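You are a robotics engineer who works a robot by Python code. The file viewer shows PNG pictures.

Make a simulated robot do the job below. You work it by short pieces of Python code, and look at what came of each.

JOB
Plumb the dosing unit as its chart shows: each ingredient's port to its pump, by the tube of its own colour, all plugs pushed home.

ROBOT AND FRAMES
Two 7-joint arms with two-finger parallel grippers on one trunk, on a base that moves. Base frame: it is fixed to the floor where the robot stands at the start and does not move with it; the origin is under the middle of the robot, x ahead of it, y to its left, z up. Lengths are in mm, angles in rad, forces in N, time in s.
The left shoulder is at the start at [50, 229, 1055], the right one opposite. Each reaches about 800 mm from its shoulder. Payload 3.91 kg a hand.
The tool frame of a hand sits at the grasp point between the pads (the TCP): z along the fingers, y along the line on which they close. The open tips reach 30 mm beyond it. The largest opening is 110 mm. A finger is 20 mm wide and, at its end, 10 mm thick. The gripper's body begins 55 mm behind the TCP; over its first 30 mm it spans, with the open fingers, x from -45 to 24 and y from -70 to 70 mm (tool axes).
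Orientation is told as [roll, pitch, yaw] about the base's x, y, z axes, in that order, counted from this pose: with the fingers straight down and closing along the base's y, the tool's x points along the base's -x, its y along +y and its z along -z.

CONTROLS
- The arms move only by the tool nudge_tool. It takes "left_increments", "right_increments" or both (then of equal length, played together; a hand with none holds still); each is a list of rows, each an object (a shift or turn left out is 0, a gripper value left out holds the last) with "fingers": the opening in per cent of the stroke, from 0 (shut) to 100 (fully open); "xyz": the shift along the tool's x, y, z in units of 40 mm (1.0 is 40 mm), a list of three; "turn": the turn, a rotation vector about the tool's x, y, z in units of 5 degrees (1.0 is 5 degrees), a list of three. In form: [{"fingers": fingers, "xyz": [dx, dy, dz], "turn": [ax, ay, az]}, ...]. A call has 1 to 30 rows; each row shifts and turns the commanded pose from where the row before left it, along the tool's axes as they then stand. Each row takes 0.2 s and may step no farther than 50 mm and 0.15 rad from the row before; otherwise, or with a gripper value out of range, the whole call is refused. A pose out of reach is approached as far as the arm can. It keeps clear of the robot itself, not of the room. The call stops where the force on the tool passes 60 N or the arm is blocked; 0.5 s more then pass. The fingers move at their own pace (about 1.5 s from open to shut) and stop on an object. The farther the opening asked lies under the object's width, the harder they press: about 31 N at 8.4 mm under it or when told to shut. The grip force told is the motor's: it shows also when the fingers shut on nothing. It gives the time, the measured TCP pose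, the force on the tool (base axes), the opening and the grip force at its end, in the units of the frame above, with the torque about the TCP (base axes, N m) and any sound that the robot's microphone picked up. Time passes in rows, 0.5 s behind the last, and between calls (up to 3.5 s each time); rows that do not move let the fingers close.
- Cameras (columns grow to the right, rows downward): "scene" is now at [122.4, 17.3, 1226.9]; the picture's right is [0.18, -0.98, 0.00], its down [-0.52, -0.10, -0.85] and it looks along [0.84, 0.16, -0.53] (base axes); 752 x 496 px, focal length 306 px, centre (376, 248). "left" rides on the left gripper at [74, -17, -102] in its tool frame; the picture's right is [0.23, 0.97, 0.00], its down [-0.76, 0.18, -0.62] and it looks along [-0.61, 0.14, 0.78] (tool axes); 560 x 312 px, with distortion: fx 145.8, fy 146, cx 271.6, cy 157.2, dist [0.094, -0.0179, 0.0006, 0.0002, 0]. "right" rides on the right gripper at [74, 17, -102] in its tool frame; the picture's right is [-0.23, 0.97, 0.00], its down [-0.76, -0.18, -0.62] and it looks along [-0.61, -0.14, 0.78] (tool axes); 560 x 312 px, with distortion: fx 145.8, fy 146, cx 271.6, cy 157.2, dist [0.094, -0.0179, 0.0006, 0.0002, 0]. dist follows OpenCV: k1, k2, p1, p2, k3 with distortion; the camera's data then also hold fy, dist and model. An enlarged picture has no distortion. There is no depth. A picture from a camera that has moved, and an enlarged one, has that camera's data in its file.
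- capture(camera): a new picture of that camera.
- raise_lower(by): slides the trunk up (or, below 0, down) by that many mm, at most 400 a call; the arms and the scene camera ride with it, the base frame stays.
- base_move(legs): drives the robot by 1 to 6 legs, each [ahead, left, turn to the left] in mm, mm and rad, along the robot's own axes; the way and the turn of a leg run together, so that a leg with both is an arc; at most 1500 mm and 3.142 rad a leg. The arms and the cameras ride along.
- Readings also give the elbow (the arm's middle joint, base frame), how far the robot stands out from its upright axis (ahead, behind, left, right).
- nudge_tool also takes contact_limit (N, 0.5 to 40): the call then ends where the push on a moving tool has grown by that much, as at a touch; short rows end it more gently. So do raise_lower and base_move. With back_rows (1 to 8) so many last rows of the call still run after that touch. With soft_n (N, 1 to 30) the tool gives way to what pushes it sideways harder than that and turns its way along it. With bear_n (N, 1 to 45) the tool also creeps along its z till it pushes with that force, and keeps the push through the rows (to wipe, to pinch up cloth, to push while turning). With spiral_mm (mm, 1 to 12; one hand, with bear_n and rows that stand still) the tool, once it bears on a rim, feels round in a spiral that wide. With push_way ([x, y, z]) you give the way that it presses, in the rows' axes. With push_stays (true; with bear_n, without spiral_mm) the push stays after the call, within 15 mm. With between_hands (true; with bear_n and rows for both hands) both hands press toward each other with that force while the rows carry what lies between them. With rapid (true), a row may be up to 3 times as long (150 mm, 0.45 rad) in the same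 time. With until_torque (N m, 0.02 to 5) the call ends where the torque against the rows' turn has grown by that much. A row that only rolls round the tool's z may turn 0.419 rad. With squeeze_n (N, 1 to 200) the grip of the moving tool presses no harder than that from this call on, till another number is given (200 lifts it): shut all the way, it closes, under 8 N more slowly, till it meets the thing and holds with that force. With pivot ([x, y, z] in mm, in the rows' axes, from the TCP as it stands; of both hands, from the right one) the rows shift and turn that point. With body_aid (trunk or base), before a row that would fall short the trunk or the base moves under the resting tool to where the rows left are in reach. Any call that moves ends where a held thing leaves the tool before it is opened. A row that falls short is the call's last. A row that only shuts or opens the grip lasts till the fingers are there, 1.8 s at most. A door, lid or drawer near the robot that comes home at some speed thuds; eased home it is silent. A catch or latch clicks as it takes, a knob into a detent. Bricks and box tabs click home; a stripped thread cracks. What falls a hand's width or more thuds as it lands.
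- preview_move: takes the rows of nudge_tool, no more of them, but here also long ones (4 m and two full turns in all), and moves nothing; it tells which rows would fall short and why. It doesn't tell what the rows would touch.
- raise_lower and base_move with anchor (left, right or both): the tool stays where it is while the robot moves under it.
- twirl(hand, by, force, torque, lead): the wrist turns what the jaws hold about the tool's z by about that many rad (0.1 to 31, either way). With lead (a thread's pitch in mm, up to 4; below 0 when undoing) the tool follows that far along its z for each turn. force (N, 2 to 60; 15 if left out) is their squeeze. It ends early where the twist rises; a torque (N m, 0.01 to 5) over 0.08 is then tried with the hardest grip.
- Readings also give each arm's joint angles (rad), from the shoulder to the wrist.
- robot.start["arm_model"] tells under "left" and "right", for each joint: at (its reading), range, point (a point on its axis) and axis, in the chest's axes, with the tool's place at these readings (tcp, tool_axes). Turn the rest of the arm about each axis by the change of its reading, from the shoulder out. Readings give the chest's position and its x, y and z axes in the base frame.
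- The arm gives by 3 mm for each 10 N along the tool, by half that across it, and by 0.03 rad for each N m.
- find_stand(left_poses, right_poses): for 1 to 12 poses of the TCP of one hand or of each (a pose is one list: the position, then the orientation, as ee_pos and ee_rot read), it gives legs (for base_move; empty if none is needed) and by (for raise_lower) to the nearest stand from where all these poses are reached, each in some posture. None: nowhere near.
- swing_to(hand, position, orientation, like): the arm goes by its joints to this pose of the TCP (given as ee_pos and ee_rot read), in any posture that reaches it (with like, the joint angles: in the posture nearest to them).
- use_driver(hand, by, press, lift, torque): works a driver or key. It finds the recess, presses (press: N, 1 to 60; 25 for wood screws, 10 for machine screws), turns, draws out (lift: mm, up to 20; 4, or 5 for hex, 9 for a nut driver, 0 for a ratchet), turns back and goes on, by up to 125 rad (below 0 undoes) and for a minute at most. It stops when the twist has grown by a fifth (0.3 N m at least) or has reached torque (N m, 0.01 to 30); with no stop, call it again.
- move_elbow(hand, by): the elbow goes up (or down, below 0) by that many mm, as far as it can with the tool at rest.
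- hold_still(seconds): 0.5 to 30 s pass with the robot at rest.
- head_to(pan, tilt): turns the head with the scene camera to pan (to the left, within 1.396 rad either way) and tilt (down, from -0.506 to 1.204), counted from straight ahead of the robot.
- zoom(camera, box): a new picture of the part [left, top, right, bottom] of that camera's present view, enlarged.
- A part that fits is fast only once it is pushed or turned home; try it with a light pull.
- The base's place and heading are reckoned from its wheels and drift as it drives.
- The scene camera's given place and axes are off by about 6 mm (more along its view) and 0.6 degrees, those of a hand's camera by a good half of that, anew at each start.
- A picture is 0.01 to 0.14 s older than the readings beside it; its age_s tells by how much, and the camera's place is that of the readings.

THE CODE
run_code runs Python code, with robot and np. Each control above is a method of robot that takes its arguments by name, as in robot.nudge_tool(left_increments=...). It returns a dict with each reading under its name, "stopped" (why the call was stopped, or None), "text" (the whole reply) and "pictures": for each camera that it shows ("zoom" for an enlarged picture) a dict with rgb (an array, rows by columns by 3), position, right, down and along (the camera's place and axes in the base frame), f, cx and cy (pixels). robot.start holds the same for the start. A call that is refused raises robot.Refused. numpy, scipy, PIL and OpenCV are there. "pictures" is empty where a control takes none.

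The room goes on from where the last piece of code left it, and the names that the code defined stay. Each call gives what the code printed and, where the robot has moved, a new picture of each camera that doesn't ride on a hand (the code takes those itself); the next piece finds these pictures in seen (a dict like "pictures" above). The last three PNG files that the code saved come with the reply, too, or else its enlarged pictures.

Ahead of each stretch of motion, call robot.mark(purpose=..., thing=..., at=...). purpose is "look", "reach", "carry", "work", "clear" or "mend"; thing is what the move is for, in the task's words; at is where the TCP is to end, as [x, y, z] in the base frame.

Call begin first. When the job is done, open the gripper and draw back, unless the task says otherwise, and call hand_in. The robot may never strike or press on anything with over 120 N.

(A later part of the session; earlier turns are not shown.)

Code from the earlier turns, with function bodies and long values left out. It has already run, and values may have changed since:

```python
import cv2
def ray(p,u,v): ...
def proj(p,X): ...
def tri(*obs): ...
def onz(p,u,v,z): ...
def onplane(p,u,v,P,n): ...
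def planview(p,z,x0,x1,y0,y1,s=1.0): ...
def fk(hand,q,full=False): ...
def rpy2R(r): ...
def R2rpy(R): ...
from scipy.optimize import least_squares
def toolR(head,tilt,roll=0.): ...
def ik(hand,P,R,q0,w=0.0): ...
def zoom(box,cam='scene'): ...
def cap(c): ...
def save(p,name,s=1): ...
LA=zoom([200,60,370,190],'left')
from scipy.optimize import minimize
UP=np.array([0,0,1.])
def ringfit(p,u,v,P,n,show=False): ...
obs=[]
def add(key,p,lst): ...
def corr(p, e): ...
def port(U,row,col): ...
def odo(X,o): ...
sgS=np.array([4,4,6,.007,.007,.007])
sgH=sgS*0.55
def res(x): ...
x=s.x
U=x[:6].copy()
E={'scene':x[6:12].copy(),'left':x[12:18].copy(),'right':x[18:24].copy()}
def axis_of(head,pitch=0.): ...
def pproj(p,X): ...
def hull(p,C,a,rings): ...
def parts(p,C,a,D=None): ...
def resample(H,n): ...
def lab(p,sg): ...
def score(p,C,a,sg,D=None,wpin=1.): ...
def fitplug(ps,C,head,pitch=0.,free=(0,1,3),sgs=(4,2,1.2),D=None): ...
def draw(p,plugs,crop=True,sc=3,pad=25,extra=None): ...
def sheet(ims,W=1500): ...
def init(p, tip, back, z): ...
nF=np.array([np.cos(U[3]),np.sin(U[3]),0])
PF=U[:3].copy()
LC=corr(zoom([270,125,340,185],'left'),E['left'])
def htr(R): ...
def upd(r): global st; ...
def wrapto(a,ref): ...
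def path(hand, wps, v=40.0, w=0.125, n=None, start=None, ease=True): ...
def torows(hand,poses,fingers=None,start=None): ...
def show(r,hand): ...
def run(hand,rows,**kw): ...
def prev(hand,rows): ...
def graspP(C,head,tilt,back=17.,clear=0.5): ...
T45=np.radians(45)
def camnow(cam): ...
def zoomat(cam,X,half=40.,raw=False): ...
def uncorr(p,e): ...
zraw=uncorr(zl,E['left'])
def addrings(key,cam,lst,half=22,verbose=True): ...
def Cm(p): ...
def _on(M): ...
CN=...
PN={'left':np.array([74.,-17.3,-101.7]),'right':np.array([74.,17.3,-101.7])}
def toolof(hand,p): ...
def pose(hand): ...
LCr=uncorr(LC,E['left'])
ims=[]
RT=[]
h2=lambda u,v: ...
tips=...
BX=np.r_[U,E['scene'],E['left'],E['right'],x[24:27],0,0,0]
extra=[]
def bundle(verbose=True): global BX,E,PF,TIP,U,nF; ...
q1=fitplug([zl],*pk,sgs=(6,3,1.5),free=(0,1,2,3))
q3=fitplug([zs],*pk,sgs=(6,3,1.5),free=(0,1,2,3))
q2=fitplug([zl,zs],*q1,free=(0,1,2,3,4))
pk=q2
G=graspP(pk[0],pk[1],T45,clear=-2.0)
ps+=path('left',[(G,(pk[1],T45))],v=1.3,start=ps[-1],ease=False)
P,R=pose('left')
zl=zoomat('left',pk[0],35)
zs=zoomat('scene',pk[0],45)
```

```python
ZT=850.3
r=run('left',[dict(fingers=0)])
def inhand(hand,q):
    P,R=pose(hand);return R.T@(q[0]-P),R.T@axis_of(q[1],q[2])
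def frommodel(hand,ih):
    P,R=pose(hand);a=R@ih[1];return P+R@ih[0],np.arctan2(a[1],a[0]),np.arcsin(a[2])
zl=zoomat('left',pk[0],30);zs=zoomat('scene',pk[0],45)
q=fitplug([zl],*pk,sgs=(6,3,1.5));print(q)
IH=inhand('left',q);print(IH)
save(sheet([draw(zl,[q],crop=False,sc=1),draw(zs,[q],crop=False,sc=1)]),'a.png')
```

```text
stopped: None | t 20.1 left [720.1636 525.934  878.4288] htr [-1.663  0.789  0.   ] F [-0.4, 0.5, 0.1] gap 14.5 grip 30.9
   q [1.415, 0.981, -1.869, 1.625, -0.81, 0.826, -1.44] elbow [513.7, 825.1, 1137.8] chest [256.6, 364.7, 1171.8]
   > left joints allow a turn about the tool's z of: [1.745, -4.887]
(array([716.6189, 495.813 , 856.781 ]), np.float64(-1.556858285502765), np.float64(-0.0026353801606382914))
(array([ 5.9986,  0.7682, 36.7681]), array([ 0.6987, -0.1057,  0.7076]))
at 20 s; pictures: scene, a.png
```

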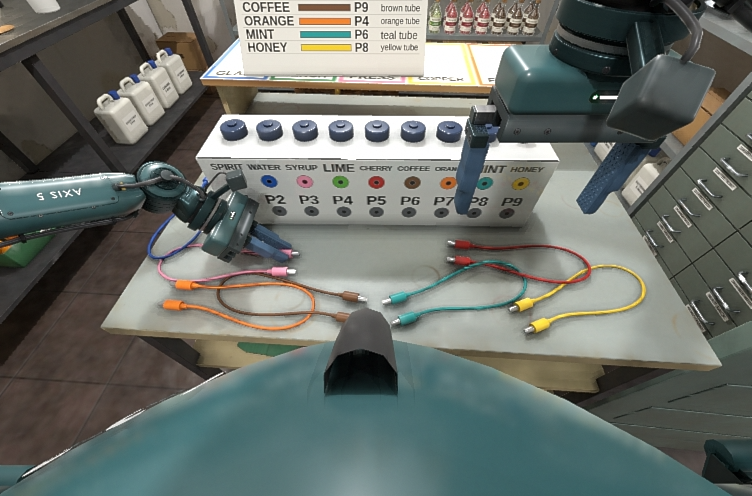

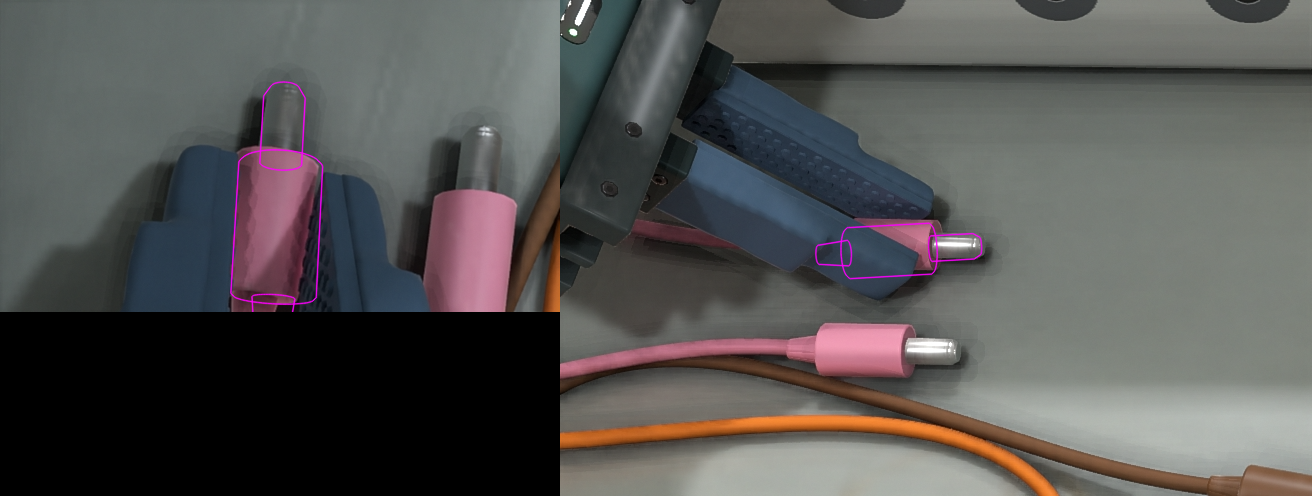

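```python
IH=inhand('left',pk);IH=(IH[0]*[1,0,1],IH[1]*[1,0,1]/np.linalg.norm(IH[1]*[1,0,1]));print(IH)
def handfor(C,head,ih,roll=0.,pitch=0.):
    # tool pose that puts the held plug's front at C, its axis along head
    tilt=np.arctan2(ih[1][0],ih[1][2]);tilt=np.pi/2-tilt+pitch
    dh=np.arcsin(ih[1][1])
    R=toolR(head+dh,tilt,roll);return C-R@ih[0],(head+dh,tilt,roll)
tgt=port(U,0,1)
pre=handfor(tgt-nF*27,U[3],IH);print(pre)
w1=handfor(pk[0]+[-2,3,28],pk[1]+0.12,IH);w2=handfor(np.array([738,548,897.]),-0.75,IH);w3=handfor(tgt-nF*45+[0,-4,2],U[3]-0.1,IH)
ps=path('left',[w1,w2,w3,pre],v=25);rows=torows('left',ps);prev('left',rows)
robot.mark(purpose='carry',thing='pink tube plug to pump P1',at=[float(t) for t in handfor(tgt,U[3],IH)[0]])
r=run('left',rows)
q=frommodel('left',IH);print(q)
zl=zoomat('left',q[0]+nF*8,32);zs=zoomat('scene',q[0],45)
def mark(im,p,X,sc):
    uv=(proj(p,X)+.5)*sc-.5;cv2.drawMarker(im,tuple(int(round(t)) for t in uv),(0,255,0),0,11,1);return im
save(sheet([mark(draw(zl,[q],crop=False,sc=2),zl,tgt,2),mark(draw(zs,[q],crop=False,sc=1),zs,tgt,1)]),'a.png')
```

```text
(array([ 7.0475,  0.    , 37.8248]), array([ 0.7027, -0.    ,  0.7115]))
(array([744.8526, 587.7273, 912.4621]), (np.float64(-0.073023394596544), np.float64(0.7916590734215642), 0.0))
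16 rows: every row is in reach
stopped: None | t 23.6 left [743.6796 587.2182 912.5438] htr [-0.069  0.793 -0.002] F [0.0, 0.2, 0.3] gap 14.6 grip 30.9
   q [1.365, 1.124, -1.798, 2.189, -2.717, 1.044, 1.447] elbow [481.0, 854.0, 1133.4] chest [255.6, 364.5, 1169.6]
   > left joints allow a turn about the tool's z of: [4.887, -1.745]
(array([775.4962, 584.9808, 891.0244]), np.float64(-0.06908415885258297), np.float64(0.0013919782182853552))
at 24 s; pictures: scene, a.png
```

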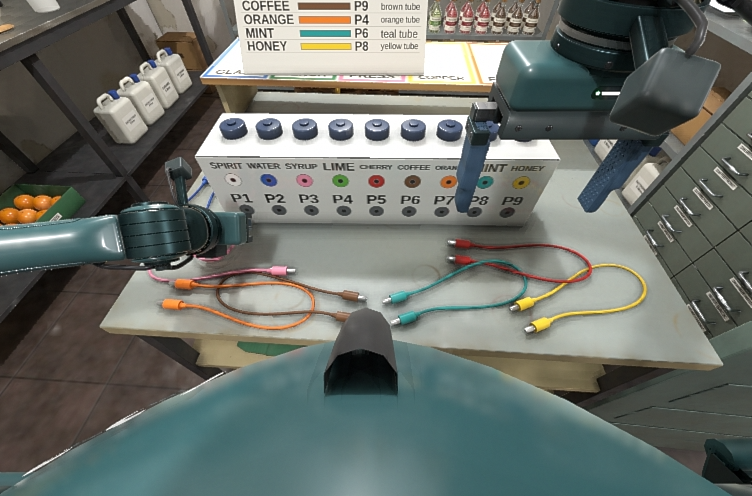

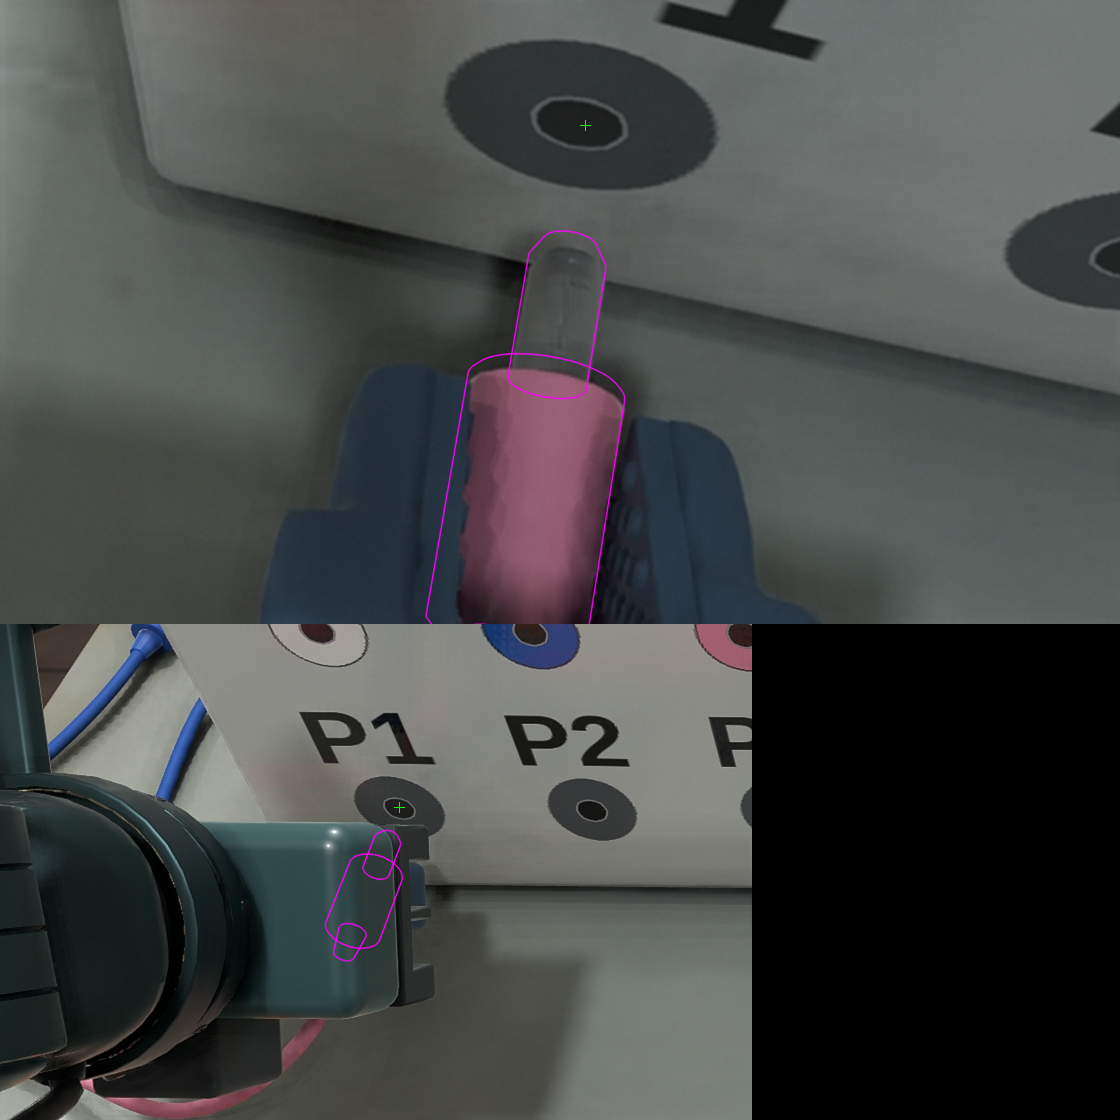

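```python
def frontscore(p,C,a,sg):
    H=parts(p,C,a);im=lab(p,sg);tot=0
    c0=pproj(p,np.array([C-a*2.5,C+a*10]));d=(c0[1]-c0[0]);L=np.linalg.norm(d);d/=L
    for j,(n,lo,w) in enumerate(((160,0,1.),(70,L*0.5,0.8))):
        Q,N=resample(H[j],n);t=(Q-c0[0])@d
        wt=np.clip((t-lo)/3,0,1)
        pts=np.stack([Q+N*sg,Q-N*sg]).astype(np.float32)
        V=cv2.remap(im,pts[...,0],pts[...,1],cv2.INTER_LINEAR,borderMode=cv2.BORDER_REPLICATE)
        tot+=w*np.sum(wt*np.sqrt(np.linalg.norm(V[0]-V[1],axis=1)+.3))/np.sum(wt)
    return tot
def fitheld(hand,z,ih,rng=3):
    P,R=pose(hand);a=R@ih[1];y=R[:,1];C0=P+R@ih[0]
    f=lambda t,sg:-frontscore(z,C0+a*t[0]+y*t[1],a,sg)
    t=min(((f((s_,0),2.5),s_) for s_ in np.arange(-rng,rng+.1,.5)))[1];t=np.array([t,0.])
    for sg in (2,1.2): t=minimize(f,t,args=(sg,),method='Nelder-Mead',options=dict(initial_simplex=t+np.array([[0,0],[.3,0],[0,.3]]),xatol=.01,fatol=1e-3)).x
    return (ih[0]+ih[1]*t[0]+np.array([0,t[1],0]),ih[1]),t
IH,t=fitheld('left',zl,IH);print(t,IH)
ims=addrings('L3','left',[(0,1),(0,2),(1,1),(1,2)],half=16)
bundle()
zl=zoomat('left',q[0]+nF*8,32);IH,t=fitheld('left',zl,IH);print(t,IH)
q=frommodel('left',IH);tgt=port(U,0,1)
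def rel(X,t): 
    d=X-t;return np.array([d@nF,d@np.cross(UP,nF),d[2]]).round(2)
print('front rel port',rel(q[0],tgt),q[1]-U[3],q[2])
save(mark(draw(zl,[q],crop=False,sc=2),zl,tgt,2),'a.png')
```

```text
[-1.4893  0.1865] (array([ 6.001 ,  0.1865, 36.7651]), array([ 0.7027, -0.    ,  0.7115]))
L3 0 1 off [ 0.05  0.71 -0.  ]
L3 0 2 off [0.08 1.06 0.92]
L3 1 1 off [ 0.05  0.64 -0.04]
L3 1 2 off [0.08 1.12 0.5 ]
rings rms 0.34834553324770073 tips [-0.  -0.8 -0.1 -2.1  0.7  0.3 -0.  -0.3 -0.3  0.2 -1.4  1.5 -0.1 -0.7  0.2  0.6 -0.5 -0.5  0.7  0.1]
U [785.2634 332.0017 891.0334  -0.0723  63.097   73.1614] +- [0.3283 0.2741 0.5711 0.0012 0.0639 0.1382]
{'scene': array([ 3.3197,  0.8136, -2.5484, -0.0018,  0.0011,  0.0025]), 'left': array([-0.196 ,  0.4563,  2.9978, -0.    , -0.0008,  0.0021]), 'right': array([-2.1509,  1.8421,  3.4441, -0.0067, -0.0029,  0.003 ])} tip [-0.1591  0.6213 -1.3067]
   L1 [0.08 0.03 0.01] [-0.02  0.04  0.01]
   L2 [0.18 0.31 0.09] [-0.12  0.21 -0.13]
   L3 [0.19 0.05 0.02] [-0.06 -0.09  0.33]
   R1 [-0.08  0.25  0.11] [-0.2  -0.08  0.05]
   S0 [-0.    0.04  0.02] [-0.08 -0.   -0.01]
   S1 [ 0.02 -0.04 -0.03] [0.07 0.01 0.03]
[-0.175   0.1049] (array([ 5.878 ,  0.2914, 36.6405]), array([ 0.7027, -0.    ,  0.7115]))
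front rel port [-29.68  -1.07  -0.01] 0.003212693706927533 0.0013919782182853552
at 24 s; pictures: a.png
```

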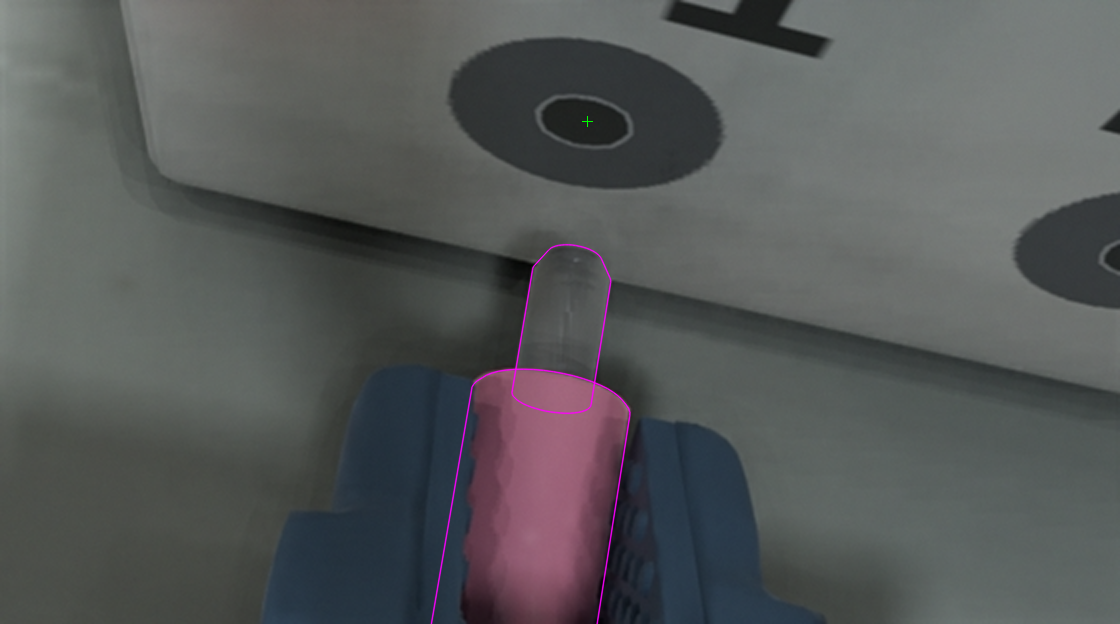

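```python
vF=np.cross(UP,nF)
tgt=port(U,0,1)+vF*0.3
robot.mark(purpose='work',thing='pink tube plug into pump P1',at=[float(t) for t in handfor(tgt,U[3],IH)[0]])
def line(ih,tgt,ds,pitch=0.):
    out=[]
    for d in ds:
        P,a=handfor(tgt+nF*d,U[3],ih,pitch=pitch);out.append((P,toolR(*a)))
    return out
r=run('left',torows('left',line(IH,tgt,[-25,-21,-18,-16,-14,-12,-10,-8,-6,-4,-2,0,1.5])),contact_limit=8)
q=frommodel('left',IH);print('front rel port',rel(q[0],tgt),r['left_wrist_torque'])
zl=zoomat('left',q[0]+nF*3,32);save(mark(draw(zl,[q],crop=False,sc=2),zl,tgt,2),'a.png')
```

```text
stopped: stopped in row 13 (left hand): the force on the tool changed by as much as was asked; the commanded pose now lies on the row's line, as far along as the tool got | t 26.7 left [768.4677 586.1667 912.8684] htr [-0.077  0.79   0.005] F [-1.3, -0.1, -1.3] gap 14.6 grip 31.1
   q [1.393, 1.077, -1.805, 2.1, -2.67, 1.005, 1.408] elbow [493.1, 847.1, 1136.7] chest [256.3, 366.0, 1170.4]
   > left joints allow a turn about the tool's z of: [4.887, -2.618]
front rel port [-4.95 -0.74  0.21] [-0.02, 0.08, -0.02]
at 27 s; pictures: scene, a.png
```

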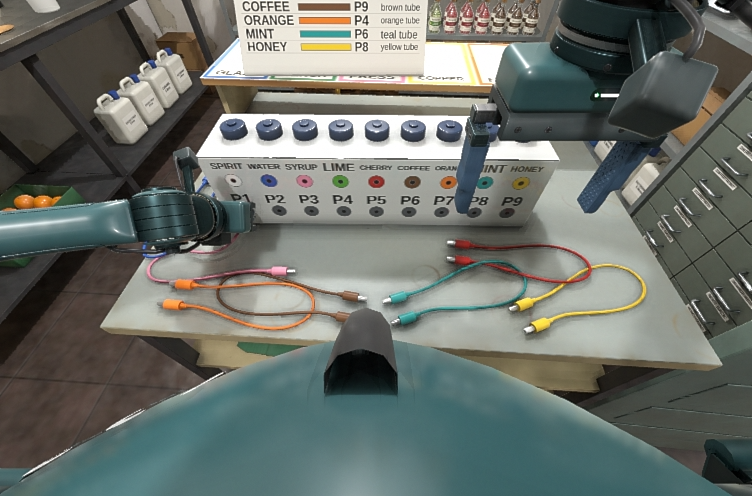

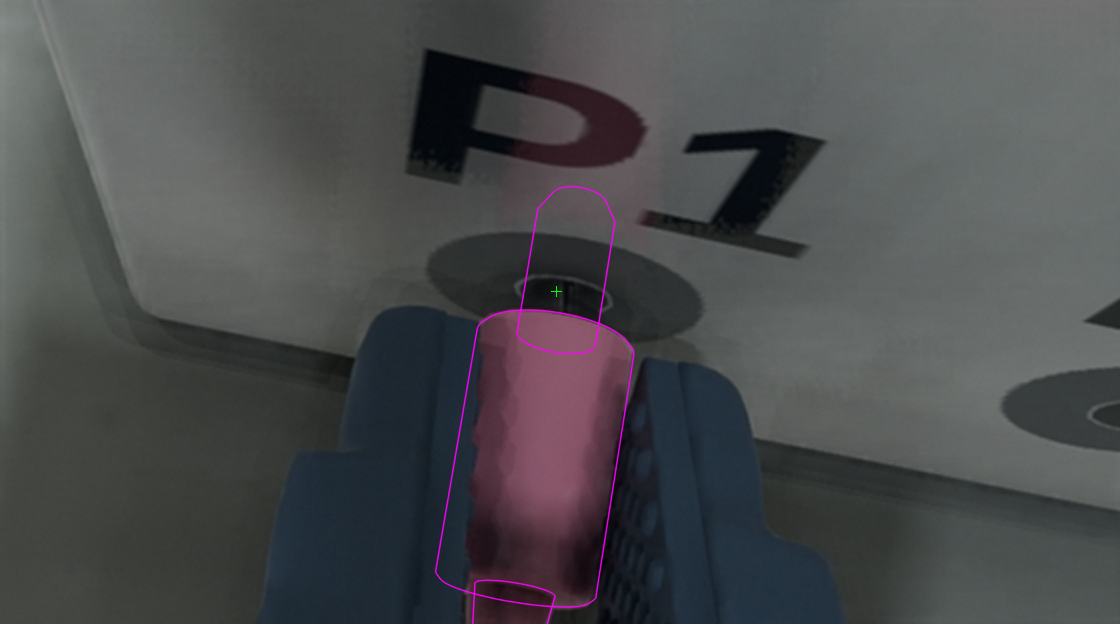

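```python
def along(hand,d,steps,**kw):
    P,R=pose(hand);return run(hand,torows(hand,[(P+d*s_,R) for s_ in steps],start=(P,R)),**kw)
r=along('left',nF,[2,4,6,8,10,12,14],contact_limit=25)
q=frommodel('left',IH);print('front rel port',rel(q[0],tgt),r['left_wrist_torque'])
zl=zoomat('left',q[0]+nF*3,32);save(mark(draw(zl,[q],crop=False,sc=2),zl,tgt,2),'a.png')
print(r['text'])
```

```text
stopped: None | t 28.4 left [772.6827 585.0807 912.2381] htr [-0.075  0.776  0.003] F [-20.7, 0.6, 2.6] gap 14.6 grip 30.9
   q [1.398, 1.061, -1.796, 2.066, -2.632, 0.993, 1.382] elbow [496.9, 843.7, 1137.2] chest [254.1, 366.9, 1171.8]
   > left joints allow a turn about the tool's z of: [4.887, -2.618]
   > heard: snap
front rel port [-0.97 -1.5  -0.83] [0.01, 0.26, -0.03]
time_s: 28.4
left_ee_pos: [772.8, 585.9, 913.4]
left_ee_rot: [-0.004, 0.777, 3.063]
left_wrist_force: [-20.7, 0.6, 2.6]
left_wrist_torque: [0.01, 0.26, -0.03]
left_finger_gap: 14.6
left_grasp_force: 30.9
left_joint angles: [1.398, 1.061, -1.796, 2.066, -2.632, 0.993, 1.382]
left_elbow: [496.9, 843.7, 1137.2]
right_ee_pos: [566.3, 202.5, 1136.3]
right_ee_rot: [0.001, -0.002, -0.053]
right_wrist_force: [0.7, -0.5, 0.1]
right_wrist_torque: [0.01, 0.0, 0.0]
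right_finger_gap: 109.7
right_grasp_force: 0.1
right_joint angles: [1.607, 0.691, -1.028, 2.161, -1.208, 2.014, -1.583]
right_elbow: [534.3, -63.6, 1189.8]
left joints allow a turn about the tool's z of: [4.887, -2.618]
trunk travel left (down, up): [-391.0, 112.0]
robot x, y, heading: [257.3, 363.3, -0.048]
stands out: [533.0, 295.0, 555.0, 483.0]
chest position: [254.1, 366.9, 1171.8]
chest axes: [[0.9986, -0.0526, 0.0024], [0.0526, 0.9986, 0.0001], [-0.0024, 0.0, 1.0]]
head pan, tilt: [0.0, 0.901]
heard: snap
stops so far: 1
at 28 s; pictures: scene, a.png
```

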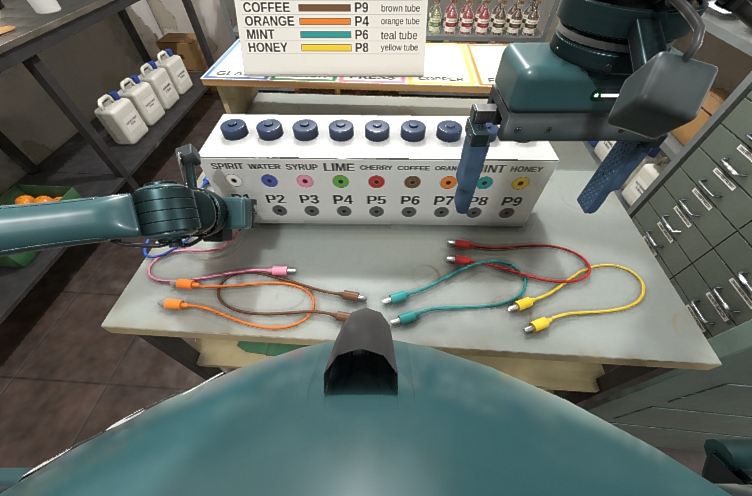

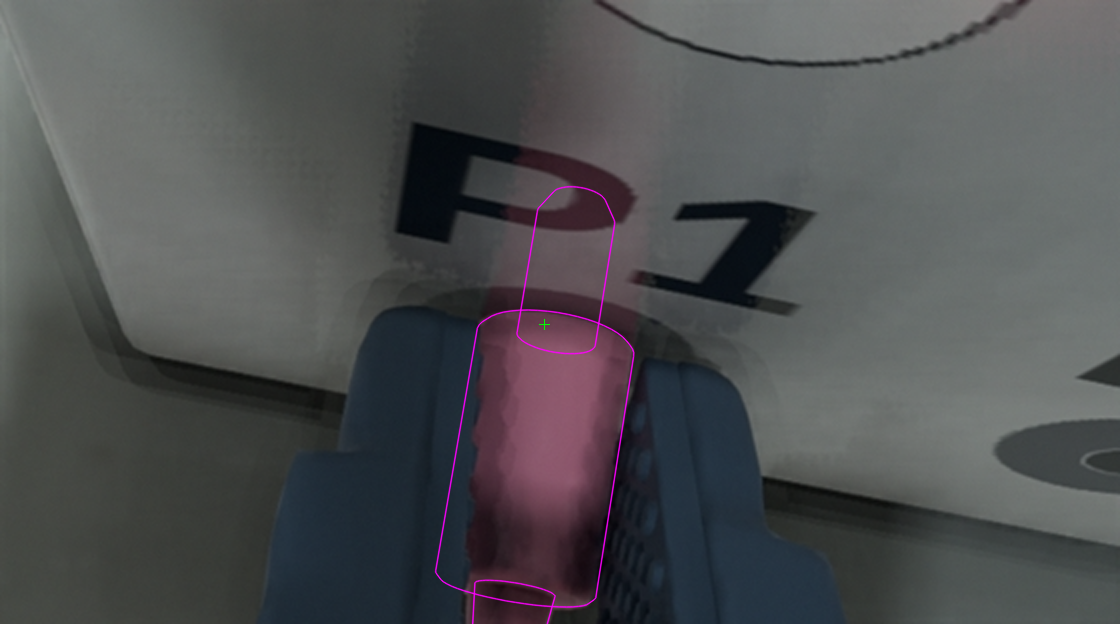

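```python
r=along('left',nF,[-4,-8,-11,-12.5,-12.5,-12.5])
q=frommodel('left',IH);print('front rel port',rel(q[0],tgt),r['left_wrist_torque'])
def ringoff(cam,lst,half=16):
    for row,col in lst:
        X=port(U,row,col);c=zoomat(cam,X,half);uv=ringfit(c,*proj(c,X),PF,nF);print(cam,row,col,'off',rel(onplane(c,*uv,PF,nF),X))
ringoff('left',[(0,2),(1,2)]);ringoff('scene',[(0,3),(1,2),(0,9),(1,9)],25)
zs=zoom([130,190,380,345]);save(zs,'a.png')
```

```text
stopped: None | t 29.7 left [773.5222 584.9702 912.9374] htr [-0.076  0.793  0.005] F [3.4, -1.8, -1.4] gap 14.6 grip 31.2
   q [1.382, 1.07, -1.791, 2.084, -2.669, 1.0, 1.401] elbow [493.7, 843.6, 1133.8] chest [258.5, 365.7, 1169.5]
   > left joints allow a turn about the tool's z of: [4.887, -2.618]
front rel port [ 0.25 -1.52  0.38] [-0.02, -0.03, -0.02]
left 0 2 off [-0.   -1.26  0.38]
left 1 2 off [-0.   -1.32  0.37]
scene 0 3 off [ 0.    0.11 -0.19]
scene 1 2 off [-0.    0.09 -0.17]
scene 0 9 off [ 0.   -0.02 -0.23]
scene 1 9 off [ 0.   -0.02 -0.23]
at 30 s; pictures: scene, a.png
```

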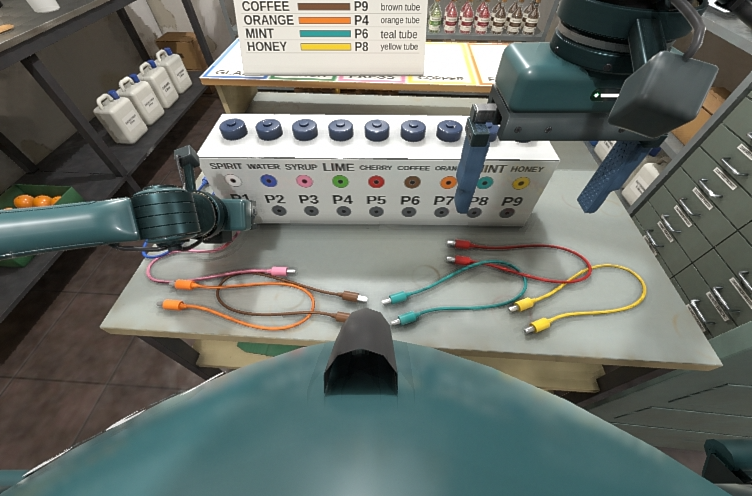

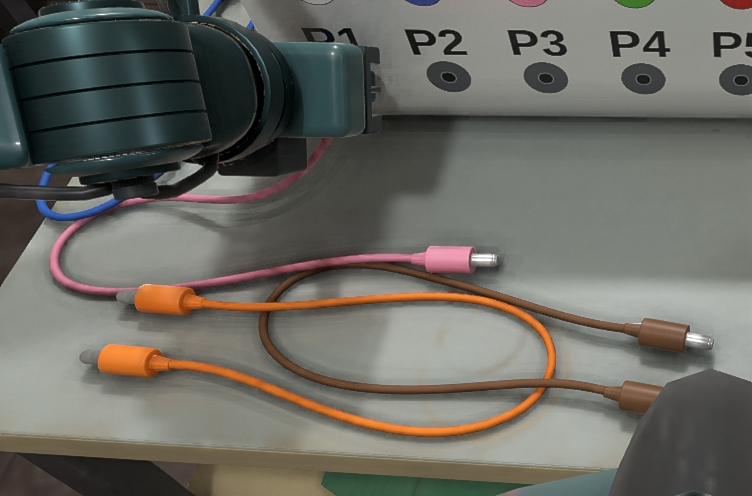

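```python
zs=zoomat('scene',[676,498,857],45)
pk=fitplug([zs],np.array([676,498,857.]),-1.66,sgs=(8,4,2,1.2));print(pk)
def release(hand,gap=26,up=30,back=12):
    P,R=pose(hand);a=htr(R)
    robot.mark(purpose='clear',thing='seated plug',at=[float(t) for t in P-nF*back+UP*up])
    return [dict(fingers=gap)],(P-nF*back+UP*up,a)
rows0,w0=release('left')
G=graspP(pk[0],pk[1],T45)
ps=path('left',[w0,(np.array([700,565,950.]),(-0.8,T45)),(G+[0,0,45],(pk[1],T45))],v=30)
rows=rows0+torows('left',ps)
r=run('left',rows[:4])
```

```text
(array([677.8895, 498.3062, 857.    ]), np.float64(-1.6528495096389904), np.float64(0.0))
stopped: None | t 31.7 left [732.7819 583.5399 947.8681] htr [-0.216  0.793 -0.003] F [0.3, -0.7, -0.7] gap 28.9 grip 0.2
   q [1.436, 1.216, -1.768, 2.257, -2.574, 0.949, 1.237] elbow [457.4, 868.4, 1152.8] chest [258.0, 365.7, 1169.5]
   > left joints allow a turn about the tool's z of: [4.538, -1.92]
at 32 s; pictures: scene, 137_zoom.png
```

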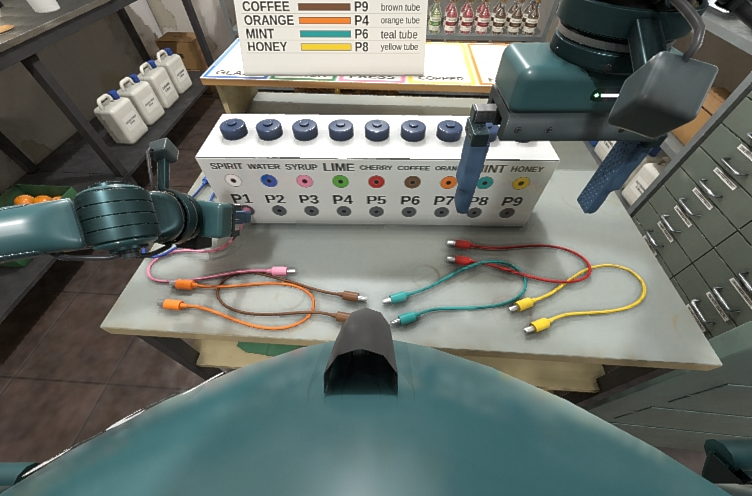

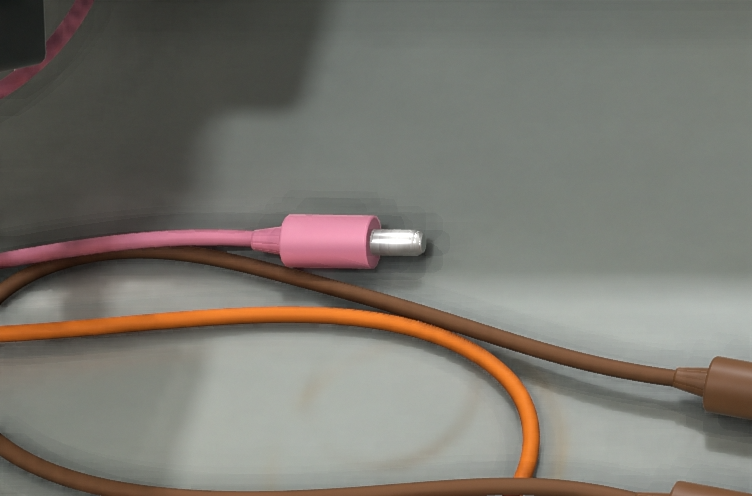

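```python
zl=zoomat('left',port(U,0,1)-nF*20,40);zseat=zl
robot.mark(purpose='reach',thing='pink tube, second plug',at=[float(t) for t in G])
r=run('left',rows[4:])
zl=zoomat('left',pk[0],45);zs=zoomat('scene',pk[0],45)
pk=fitplug([zl],*pk,sgs=(6,3,1.5));print(pk)
save(sheet([draw(zl,[pk],crop=False,sc=2),draw(zs,[pk],crop=False,sc=1),draw(zseat,[(port(U,0,1),U[3],0)],crop=False,sc=1)]),'a.png')
```

```text
stopped: None | t 34.6 left [676.0009 529.6382 923.7974] htr [-1.653  0.792  0.   ] F [0.0, 0.0, 0.3] gap 28.9 grip 0.1
   q [1.454, 1.147, -1.803, 1.876, -0.934, 0.846, -1.257] elbow [476.4, 857.8, 1150.6] chest [257.8, 365.9, 1172.0]
   > left joints allow a turn about the tool's z of: [1.745, -4.538]
(array([677.5251, 497.4845, 857.    ]), np.float64(-1.6518023086101266), np.float64(0.0))
at 35 s; pictures: scene, a.png
```

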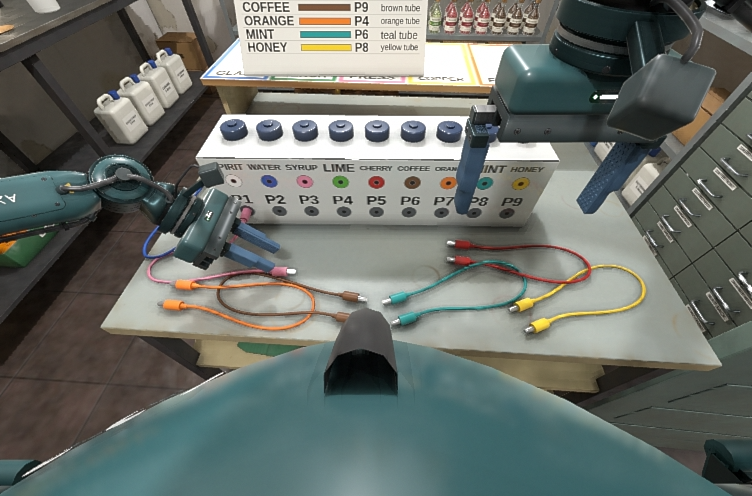

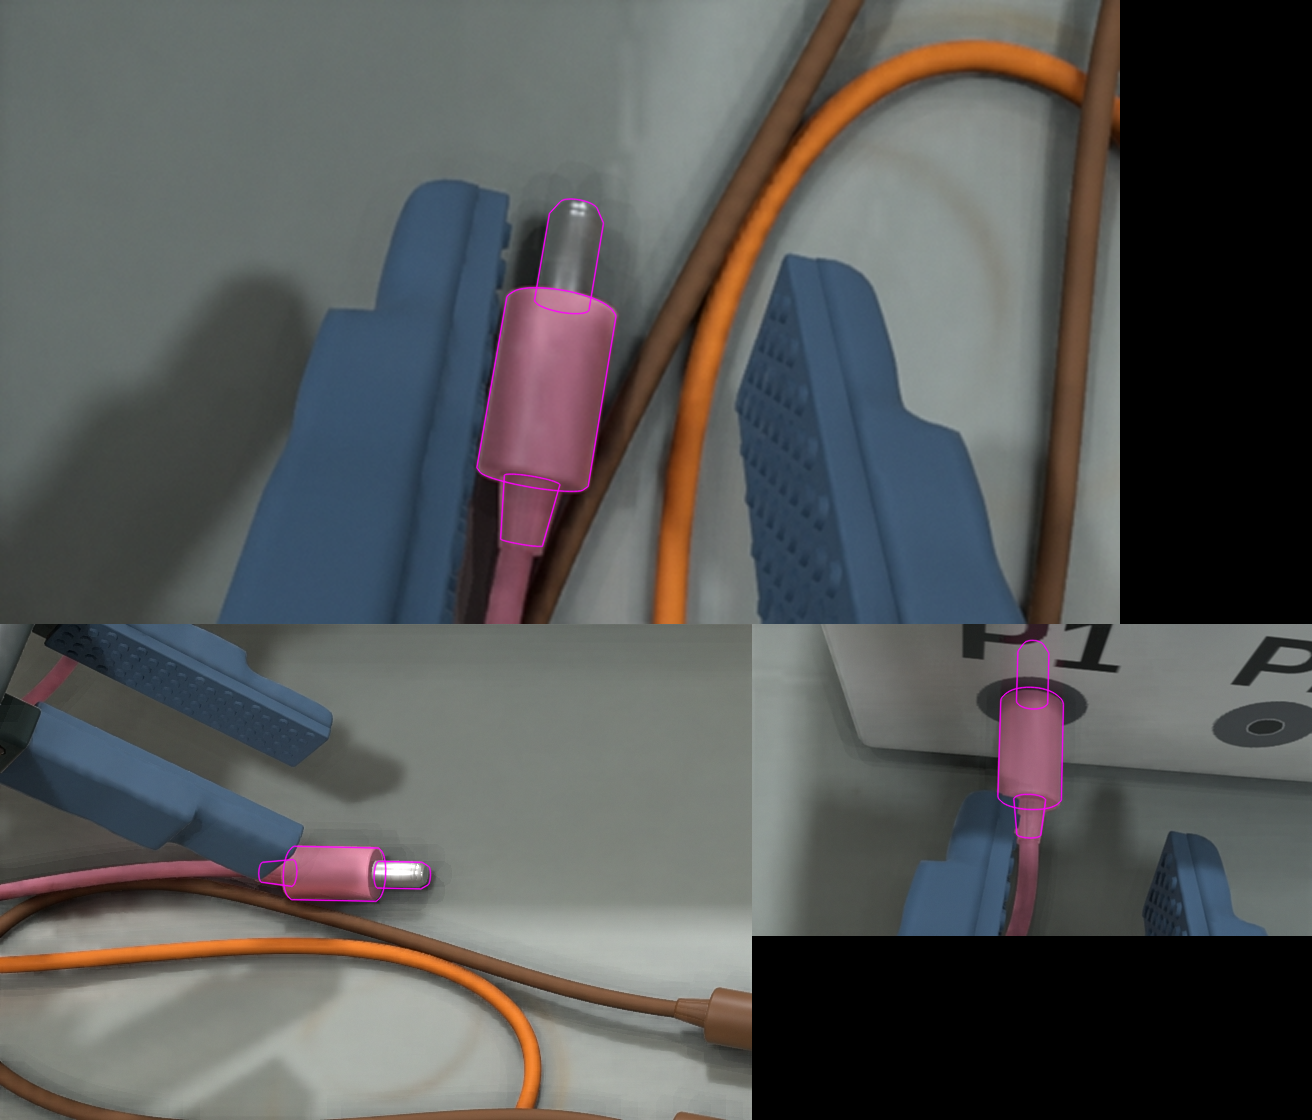

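```python
a=(pk[1],T45);yv=toolR(*a)[:,1];G=graspP(pk[0],pk[1],T45,back=17.5,clear=0.3)
pts=[G-yv*2+UP*30,G-yv*3.5+UP*17,G-yv*3.5+UP*10,G-yv*3.5+UP*6,G-yv*8+UP*5.5,G-yv*13+UP*5.5,G-yv*14+UP*3,G-yv*14]
r=run('left',torows('left',[(p,toolR(*a)) for p in pts],{4:18}),contact_limit=4)
P,R=pose('left');print('corner',P+R@[-10,0,30])
pk2=(pk[0]-yv*13,pk[1],0)
zl=zoomat('left',pk2[0],35);zs=zoomat('scene',pk[0],45)
save(sheet([draw(zl,[pk2],crop=False,sc=1),draw(zs,[pk2],crop=False,sc=1)]),'a.png')
```

```text
stopped: None | t 37.5 left [694.6492 528.9687 879.6246] htr [-1.653  0.782 -0.002] F [-0.9, -0.2, 0.2] gap 19.9 grip 0.0
   q [1.349, 1.059, -1.794, 1.737, -0.916, 0.813, -1.356] elbow [497.8, 844.6, 1129.9] chest [257.7, 366.0, 1172.0]
   > left joints allow a turn about the tool's z of: [1.745, -4.712]
corner [693.4438 514.9816 851.2889]
at 38 s; pictures: scene, a.png
```

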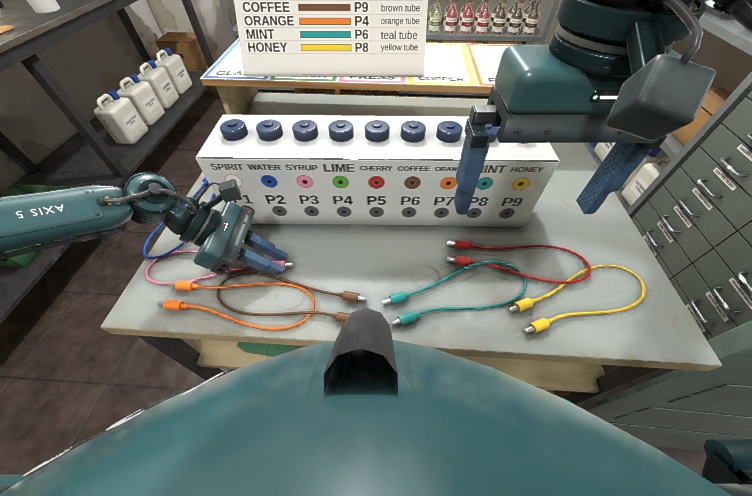

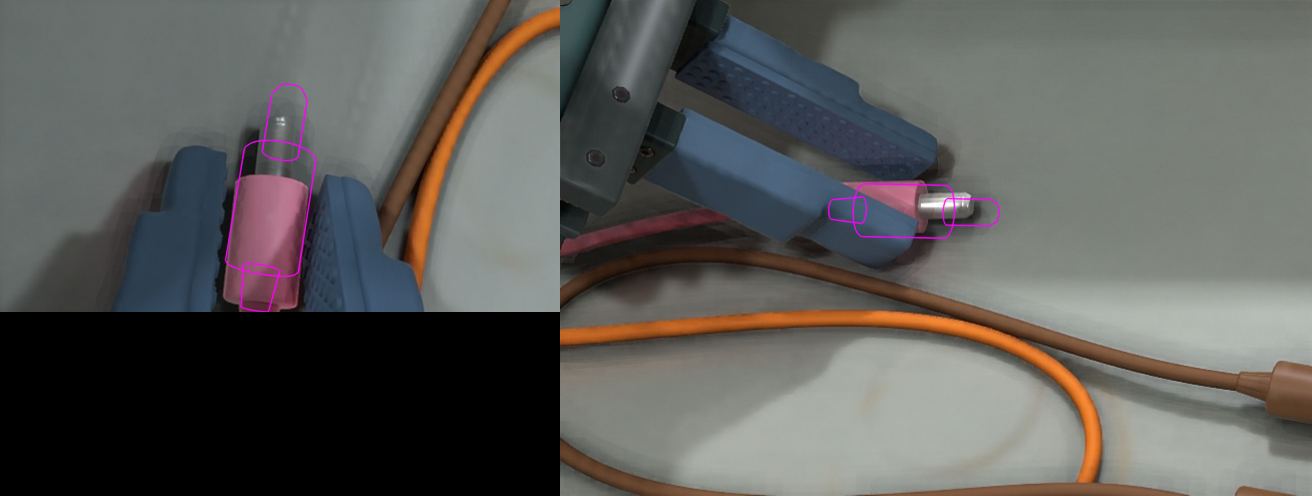

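```python
pk=fitplug([zl],pk2[0]-axis_of(pk[1])*8,pk[1],sgs=(5,3,1.5));print(pk)
G=graspP(pk[0],a[0],T45,back=17.5,clear=0.3);P,R=pose('left');print(R.T@(G-P))
G=G-yv*((G-P)@yv)-yv*2
r=run('left',torows('left',[((P+G)/2,toolR(*a)),(G,toolR(*a))])+[dict(fingers=0)])
def nominalIH(hand,back=17.5,zc=857.0):
    P,R=pose(hand);h=htr(R)[0];K=P+R@[-10,0,30];C=K+axis_of(h)*back;C[2]=zc
    return inhand(hand,(C,h,0.))
IH=nominalIH('left');q=frommodel('left',IH)
zl=zoomat('left',q[0],30);IH,t=fitheld('left',zl,IH,rng=5);print(t,IH)
save(draw(zl,[frommodel('left',IH)],crop=False,sc=2),'a.png')
```

```text
(array([691.7489, 503.9018, 857.    ]), np.float64(-1.5949587080581307), np.float64(0.0))
[-5.0803  0.8676 -3.9978]
stopped: None | t 38.7 left [696.8717 535.3634 877.9786] htr [-1.652  0.786 -0.001] F [0.3, -1.4, 1.2] gap 14.7 grip 31.0
   q [1.344, 1.068, -1.787, 1.724, -0.906, 0.829, -1.379] elbow [494.5, 844.4, 1131.3] chest [257.7, 366.0, 1172.0]
   > left joints allow a turn about the tool's z of: [1.745, -4.887]
[-0.9106  0.0742] (array([ 6.8928,  0.0796, 36.5703]), array([ 0.707 , -0.    ,  0.7073]))
at 39 s; pictures: scene, a.png
```

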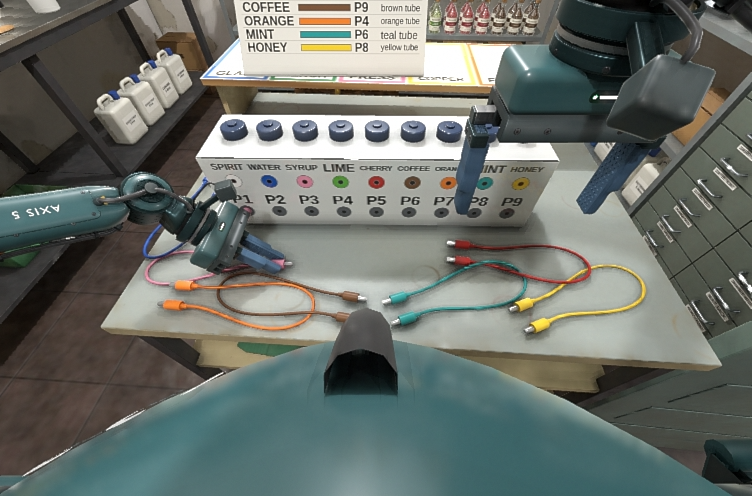

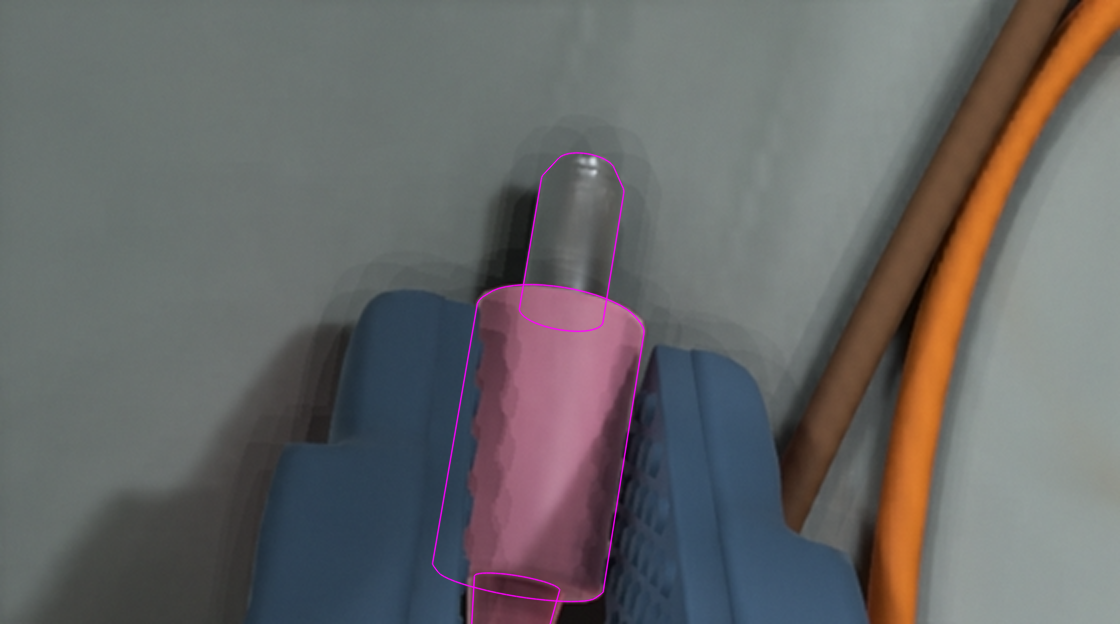

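```python
NAMES=['SPIRIT','WATER','SYRUP','LIME','CHERRY','COFFEE','ORANGE','MINT','HONEY']
used={(0,1)}
def pname(row,col): return NAMES[col-1] if row else 'pump P%d'%col
def measure(hand,row,col,others=None,pitch=0.):
    global IH,tgt
    q=frommodel(hand,IH);z=zoomat(hand,q[0]+nF*8,32)
    IH,t=fitheld(hand,z,IH);q=frommodel(hand,IH)
    lst=[(row,col)]+(others if others is not None else [k for k in [(1-row,col),(row,col-1),(row,col+1)] if 1<=k[1]<=9 and k not in used and not(row==1 and k[0]==0)])
    ob=[];ims=[]
    for k in lst:
        X=port(U,*k);c=zoomat(hand,X,16);uv=ringfit(c,*proj(c,X),PF,nF);o=rel(onplane(c,*uv,PF,nF),X)
        print('  ring',k,o);ob.append((c,X,uv))
        ims.append(cv2.resize(mark(c['rgb'].copy(),c,onplane(c,*uv,PF,nF),1),None,fx=.5,fy=.5,interpolation=cv2.INTER_AREA))
    def f(d): return np.r_[np.concatenate([(proj(c,X+d)-uv)/(0.15*c['f']/((X-c['position'])@c['along'])) for c,X,uv in ob]),d/0.9]
    d=least_squares(f,np.zeros(3),loss='soft_l1').x
    tgt=port(U,row,col)+d
    print('in-hand shift',t.round(2),'port shift',rel(d,0*d),'front rel port',rel(q[0],tgt),'yaw,pitch',round(q[1]-U[3],3),round(q[2],3))
    zs=zoomat('scene',q[0],45)
    save(sheet([mark(draw(z,[q],crop=False,sc=2),z,tgt,2)]+ims+[mark(draw(zs,[q],crop=False,sc=1),zs,tgt,1)],1130),'a.png')
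def carry(hand,row,col,via,name,v=30,go=True):
    t=port(U,row,col)
    wps=[handfor(np.array(C,float),h,IH) for C,h in via]+[handfor(t-nF*42,U[3],IH),handfor(t-nF*27,U[3],IH)]
    rows=torows(hand,path(hand,wps,v=v));p=prev(hand,rows)
    if go and 'every row is in reach' in p['text']:
        robot.mark(purpose='carry',thing=name+' tube plug to '+pname(row,col),at=[float(k) for k in handfor(t,U[3],IH)[0]])
        return run(hand,rows)
q=frommodel('left',IH)
r=carry('left',1,3,[(q[0]+[0,0,30],q[1]+0.05),([725,475,950],-0.8)],'pink')
measure('left',1,3)
```

```text
16 rows: every row is in reach
stopped: None | t 42.6 left [737.585  462.4613 986.3548] htr [-0.069  0.795  0.001] F [0.4, 0.0, -0.6] gap 14.7 grip 30.6
   q [1.58, 0.721, -1.763, 2.203, -2.482, 1.393, 1.614] elbow [577.5, 767.8, 1167.4] chest [256.4, 366.4, 1167.9]
   > left joints allow a turn about the tool's z of: [5.236, -2.094]
  ring (1, 3) [-0.   -0.21  0.57]
  ring (1, 2) [-0.   -0.47  0.98]
  ring (1, 4) [-0.   -0.54  0.78]
in-hand shift [-0.32  0.19] port shift [-0.05 -0.39  0.87] front rel port [-26.31   0.7    0.61] yaw,pitch 0.003 0.01
at 43 s; pictures: scene, a.png
```

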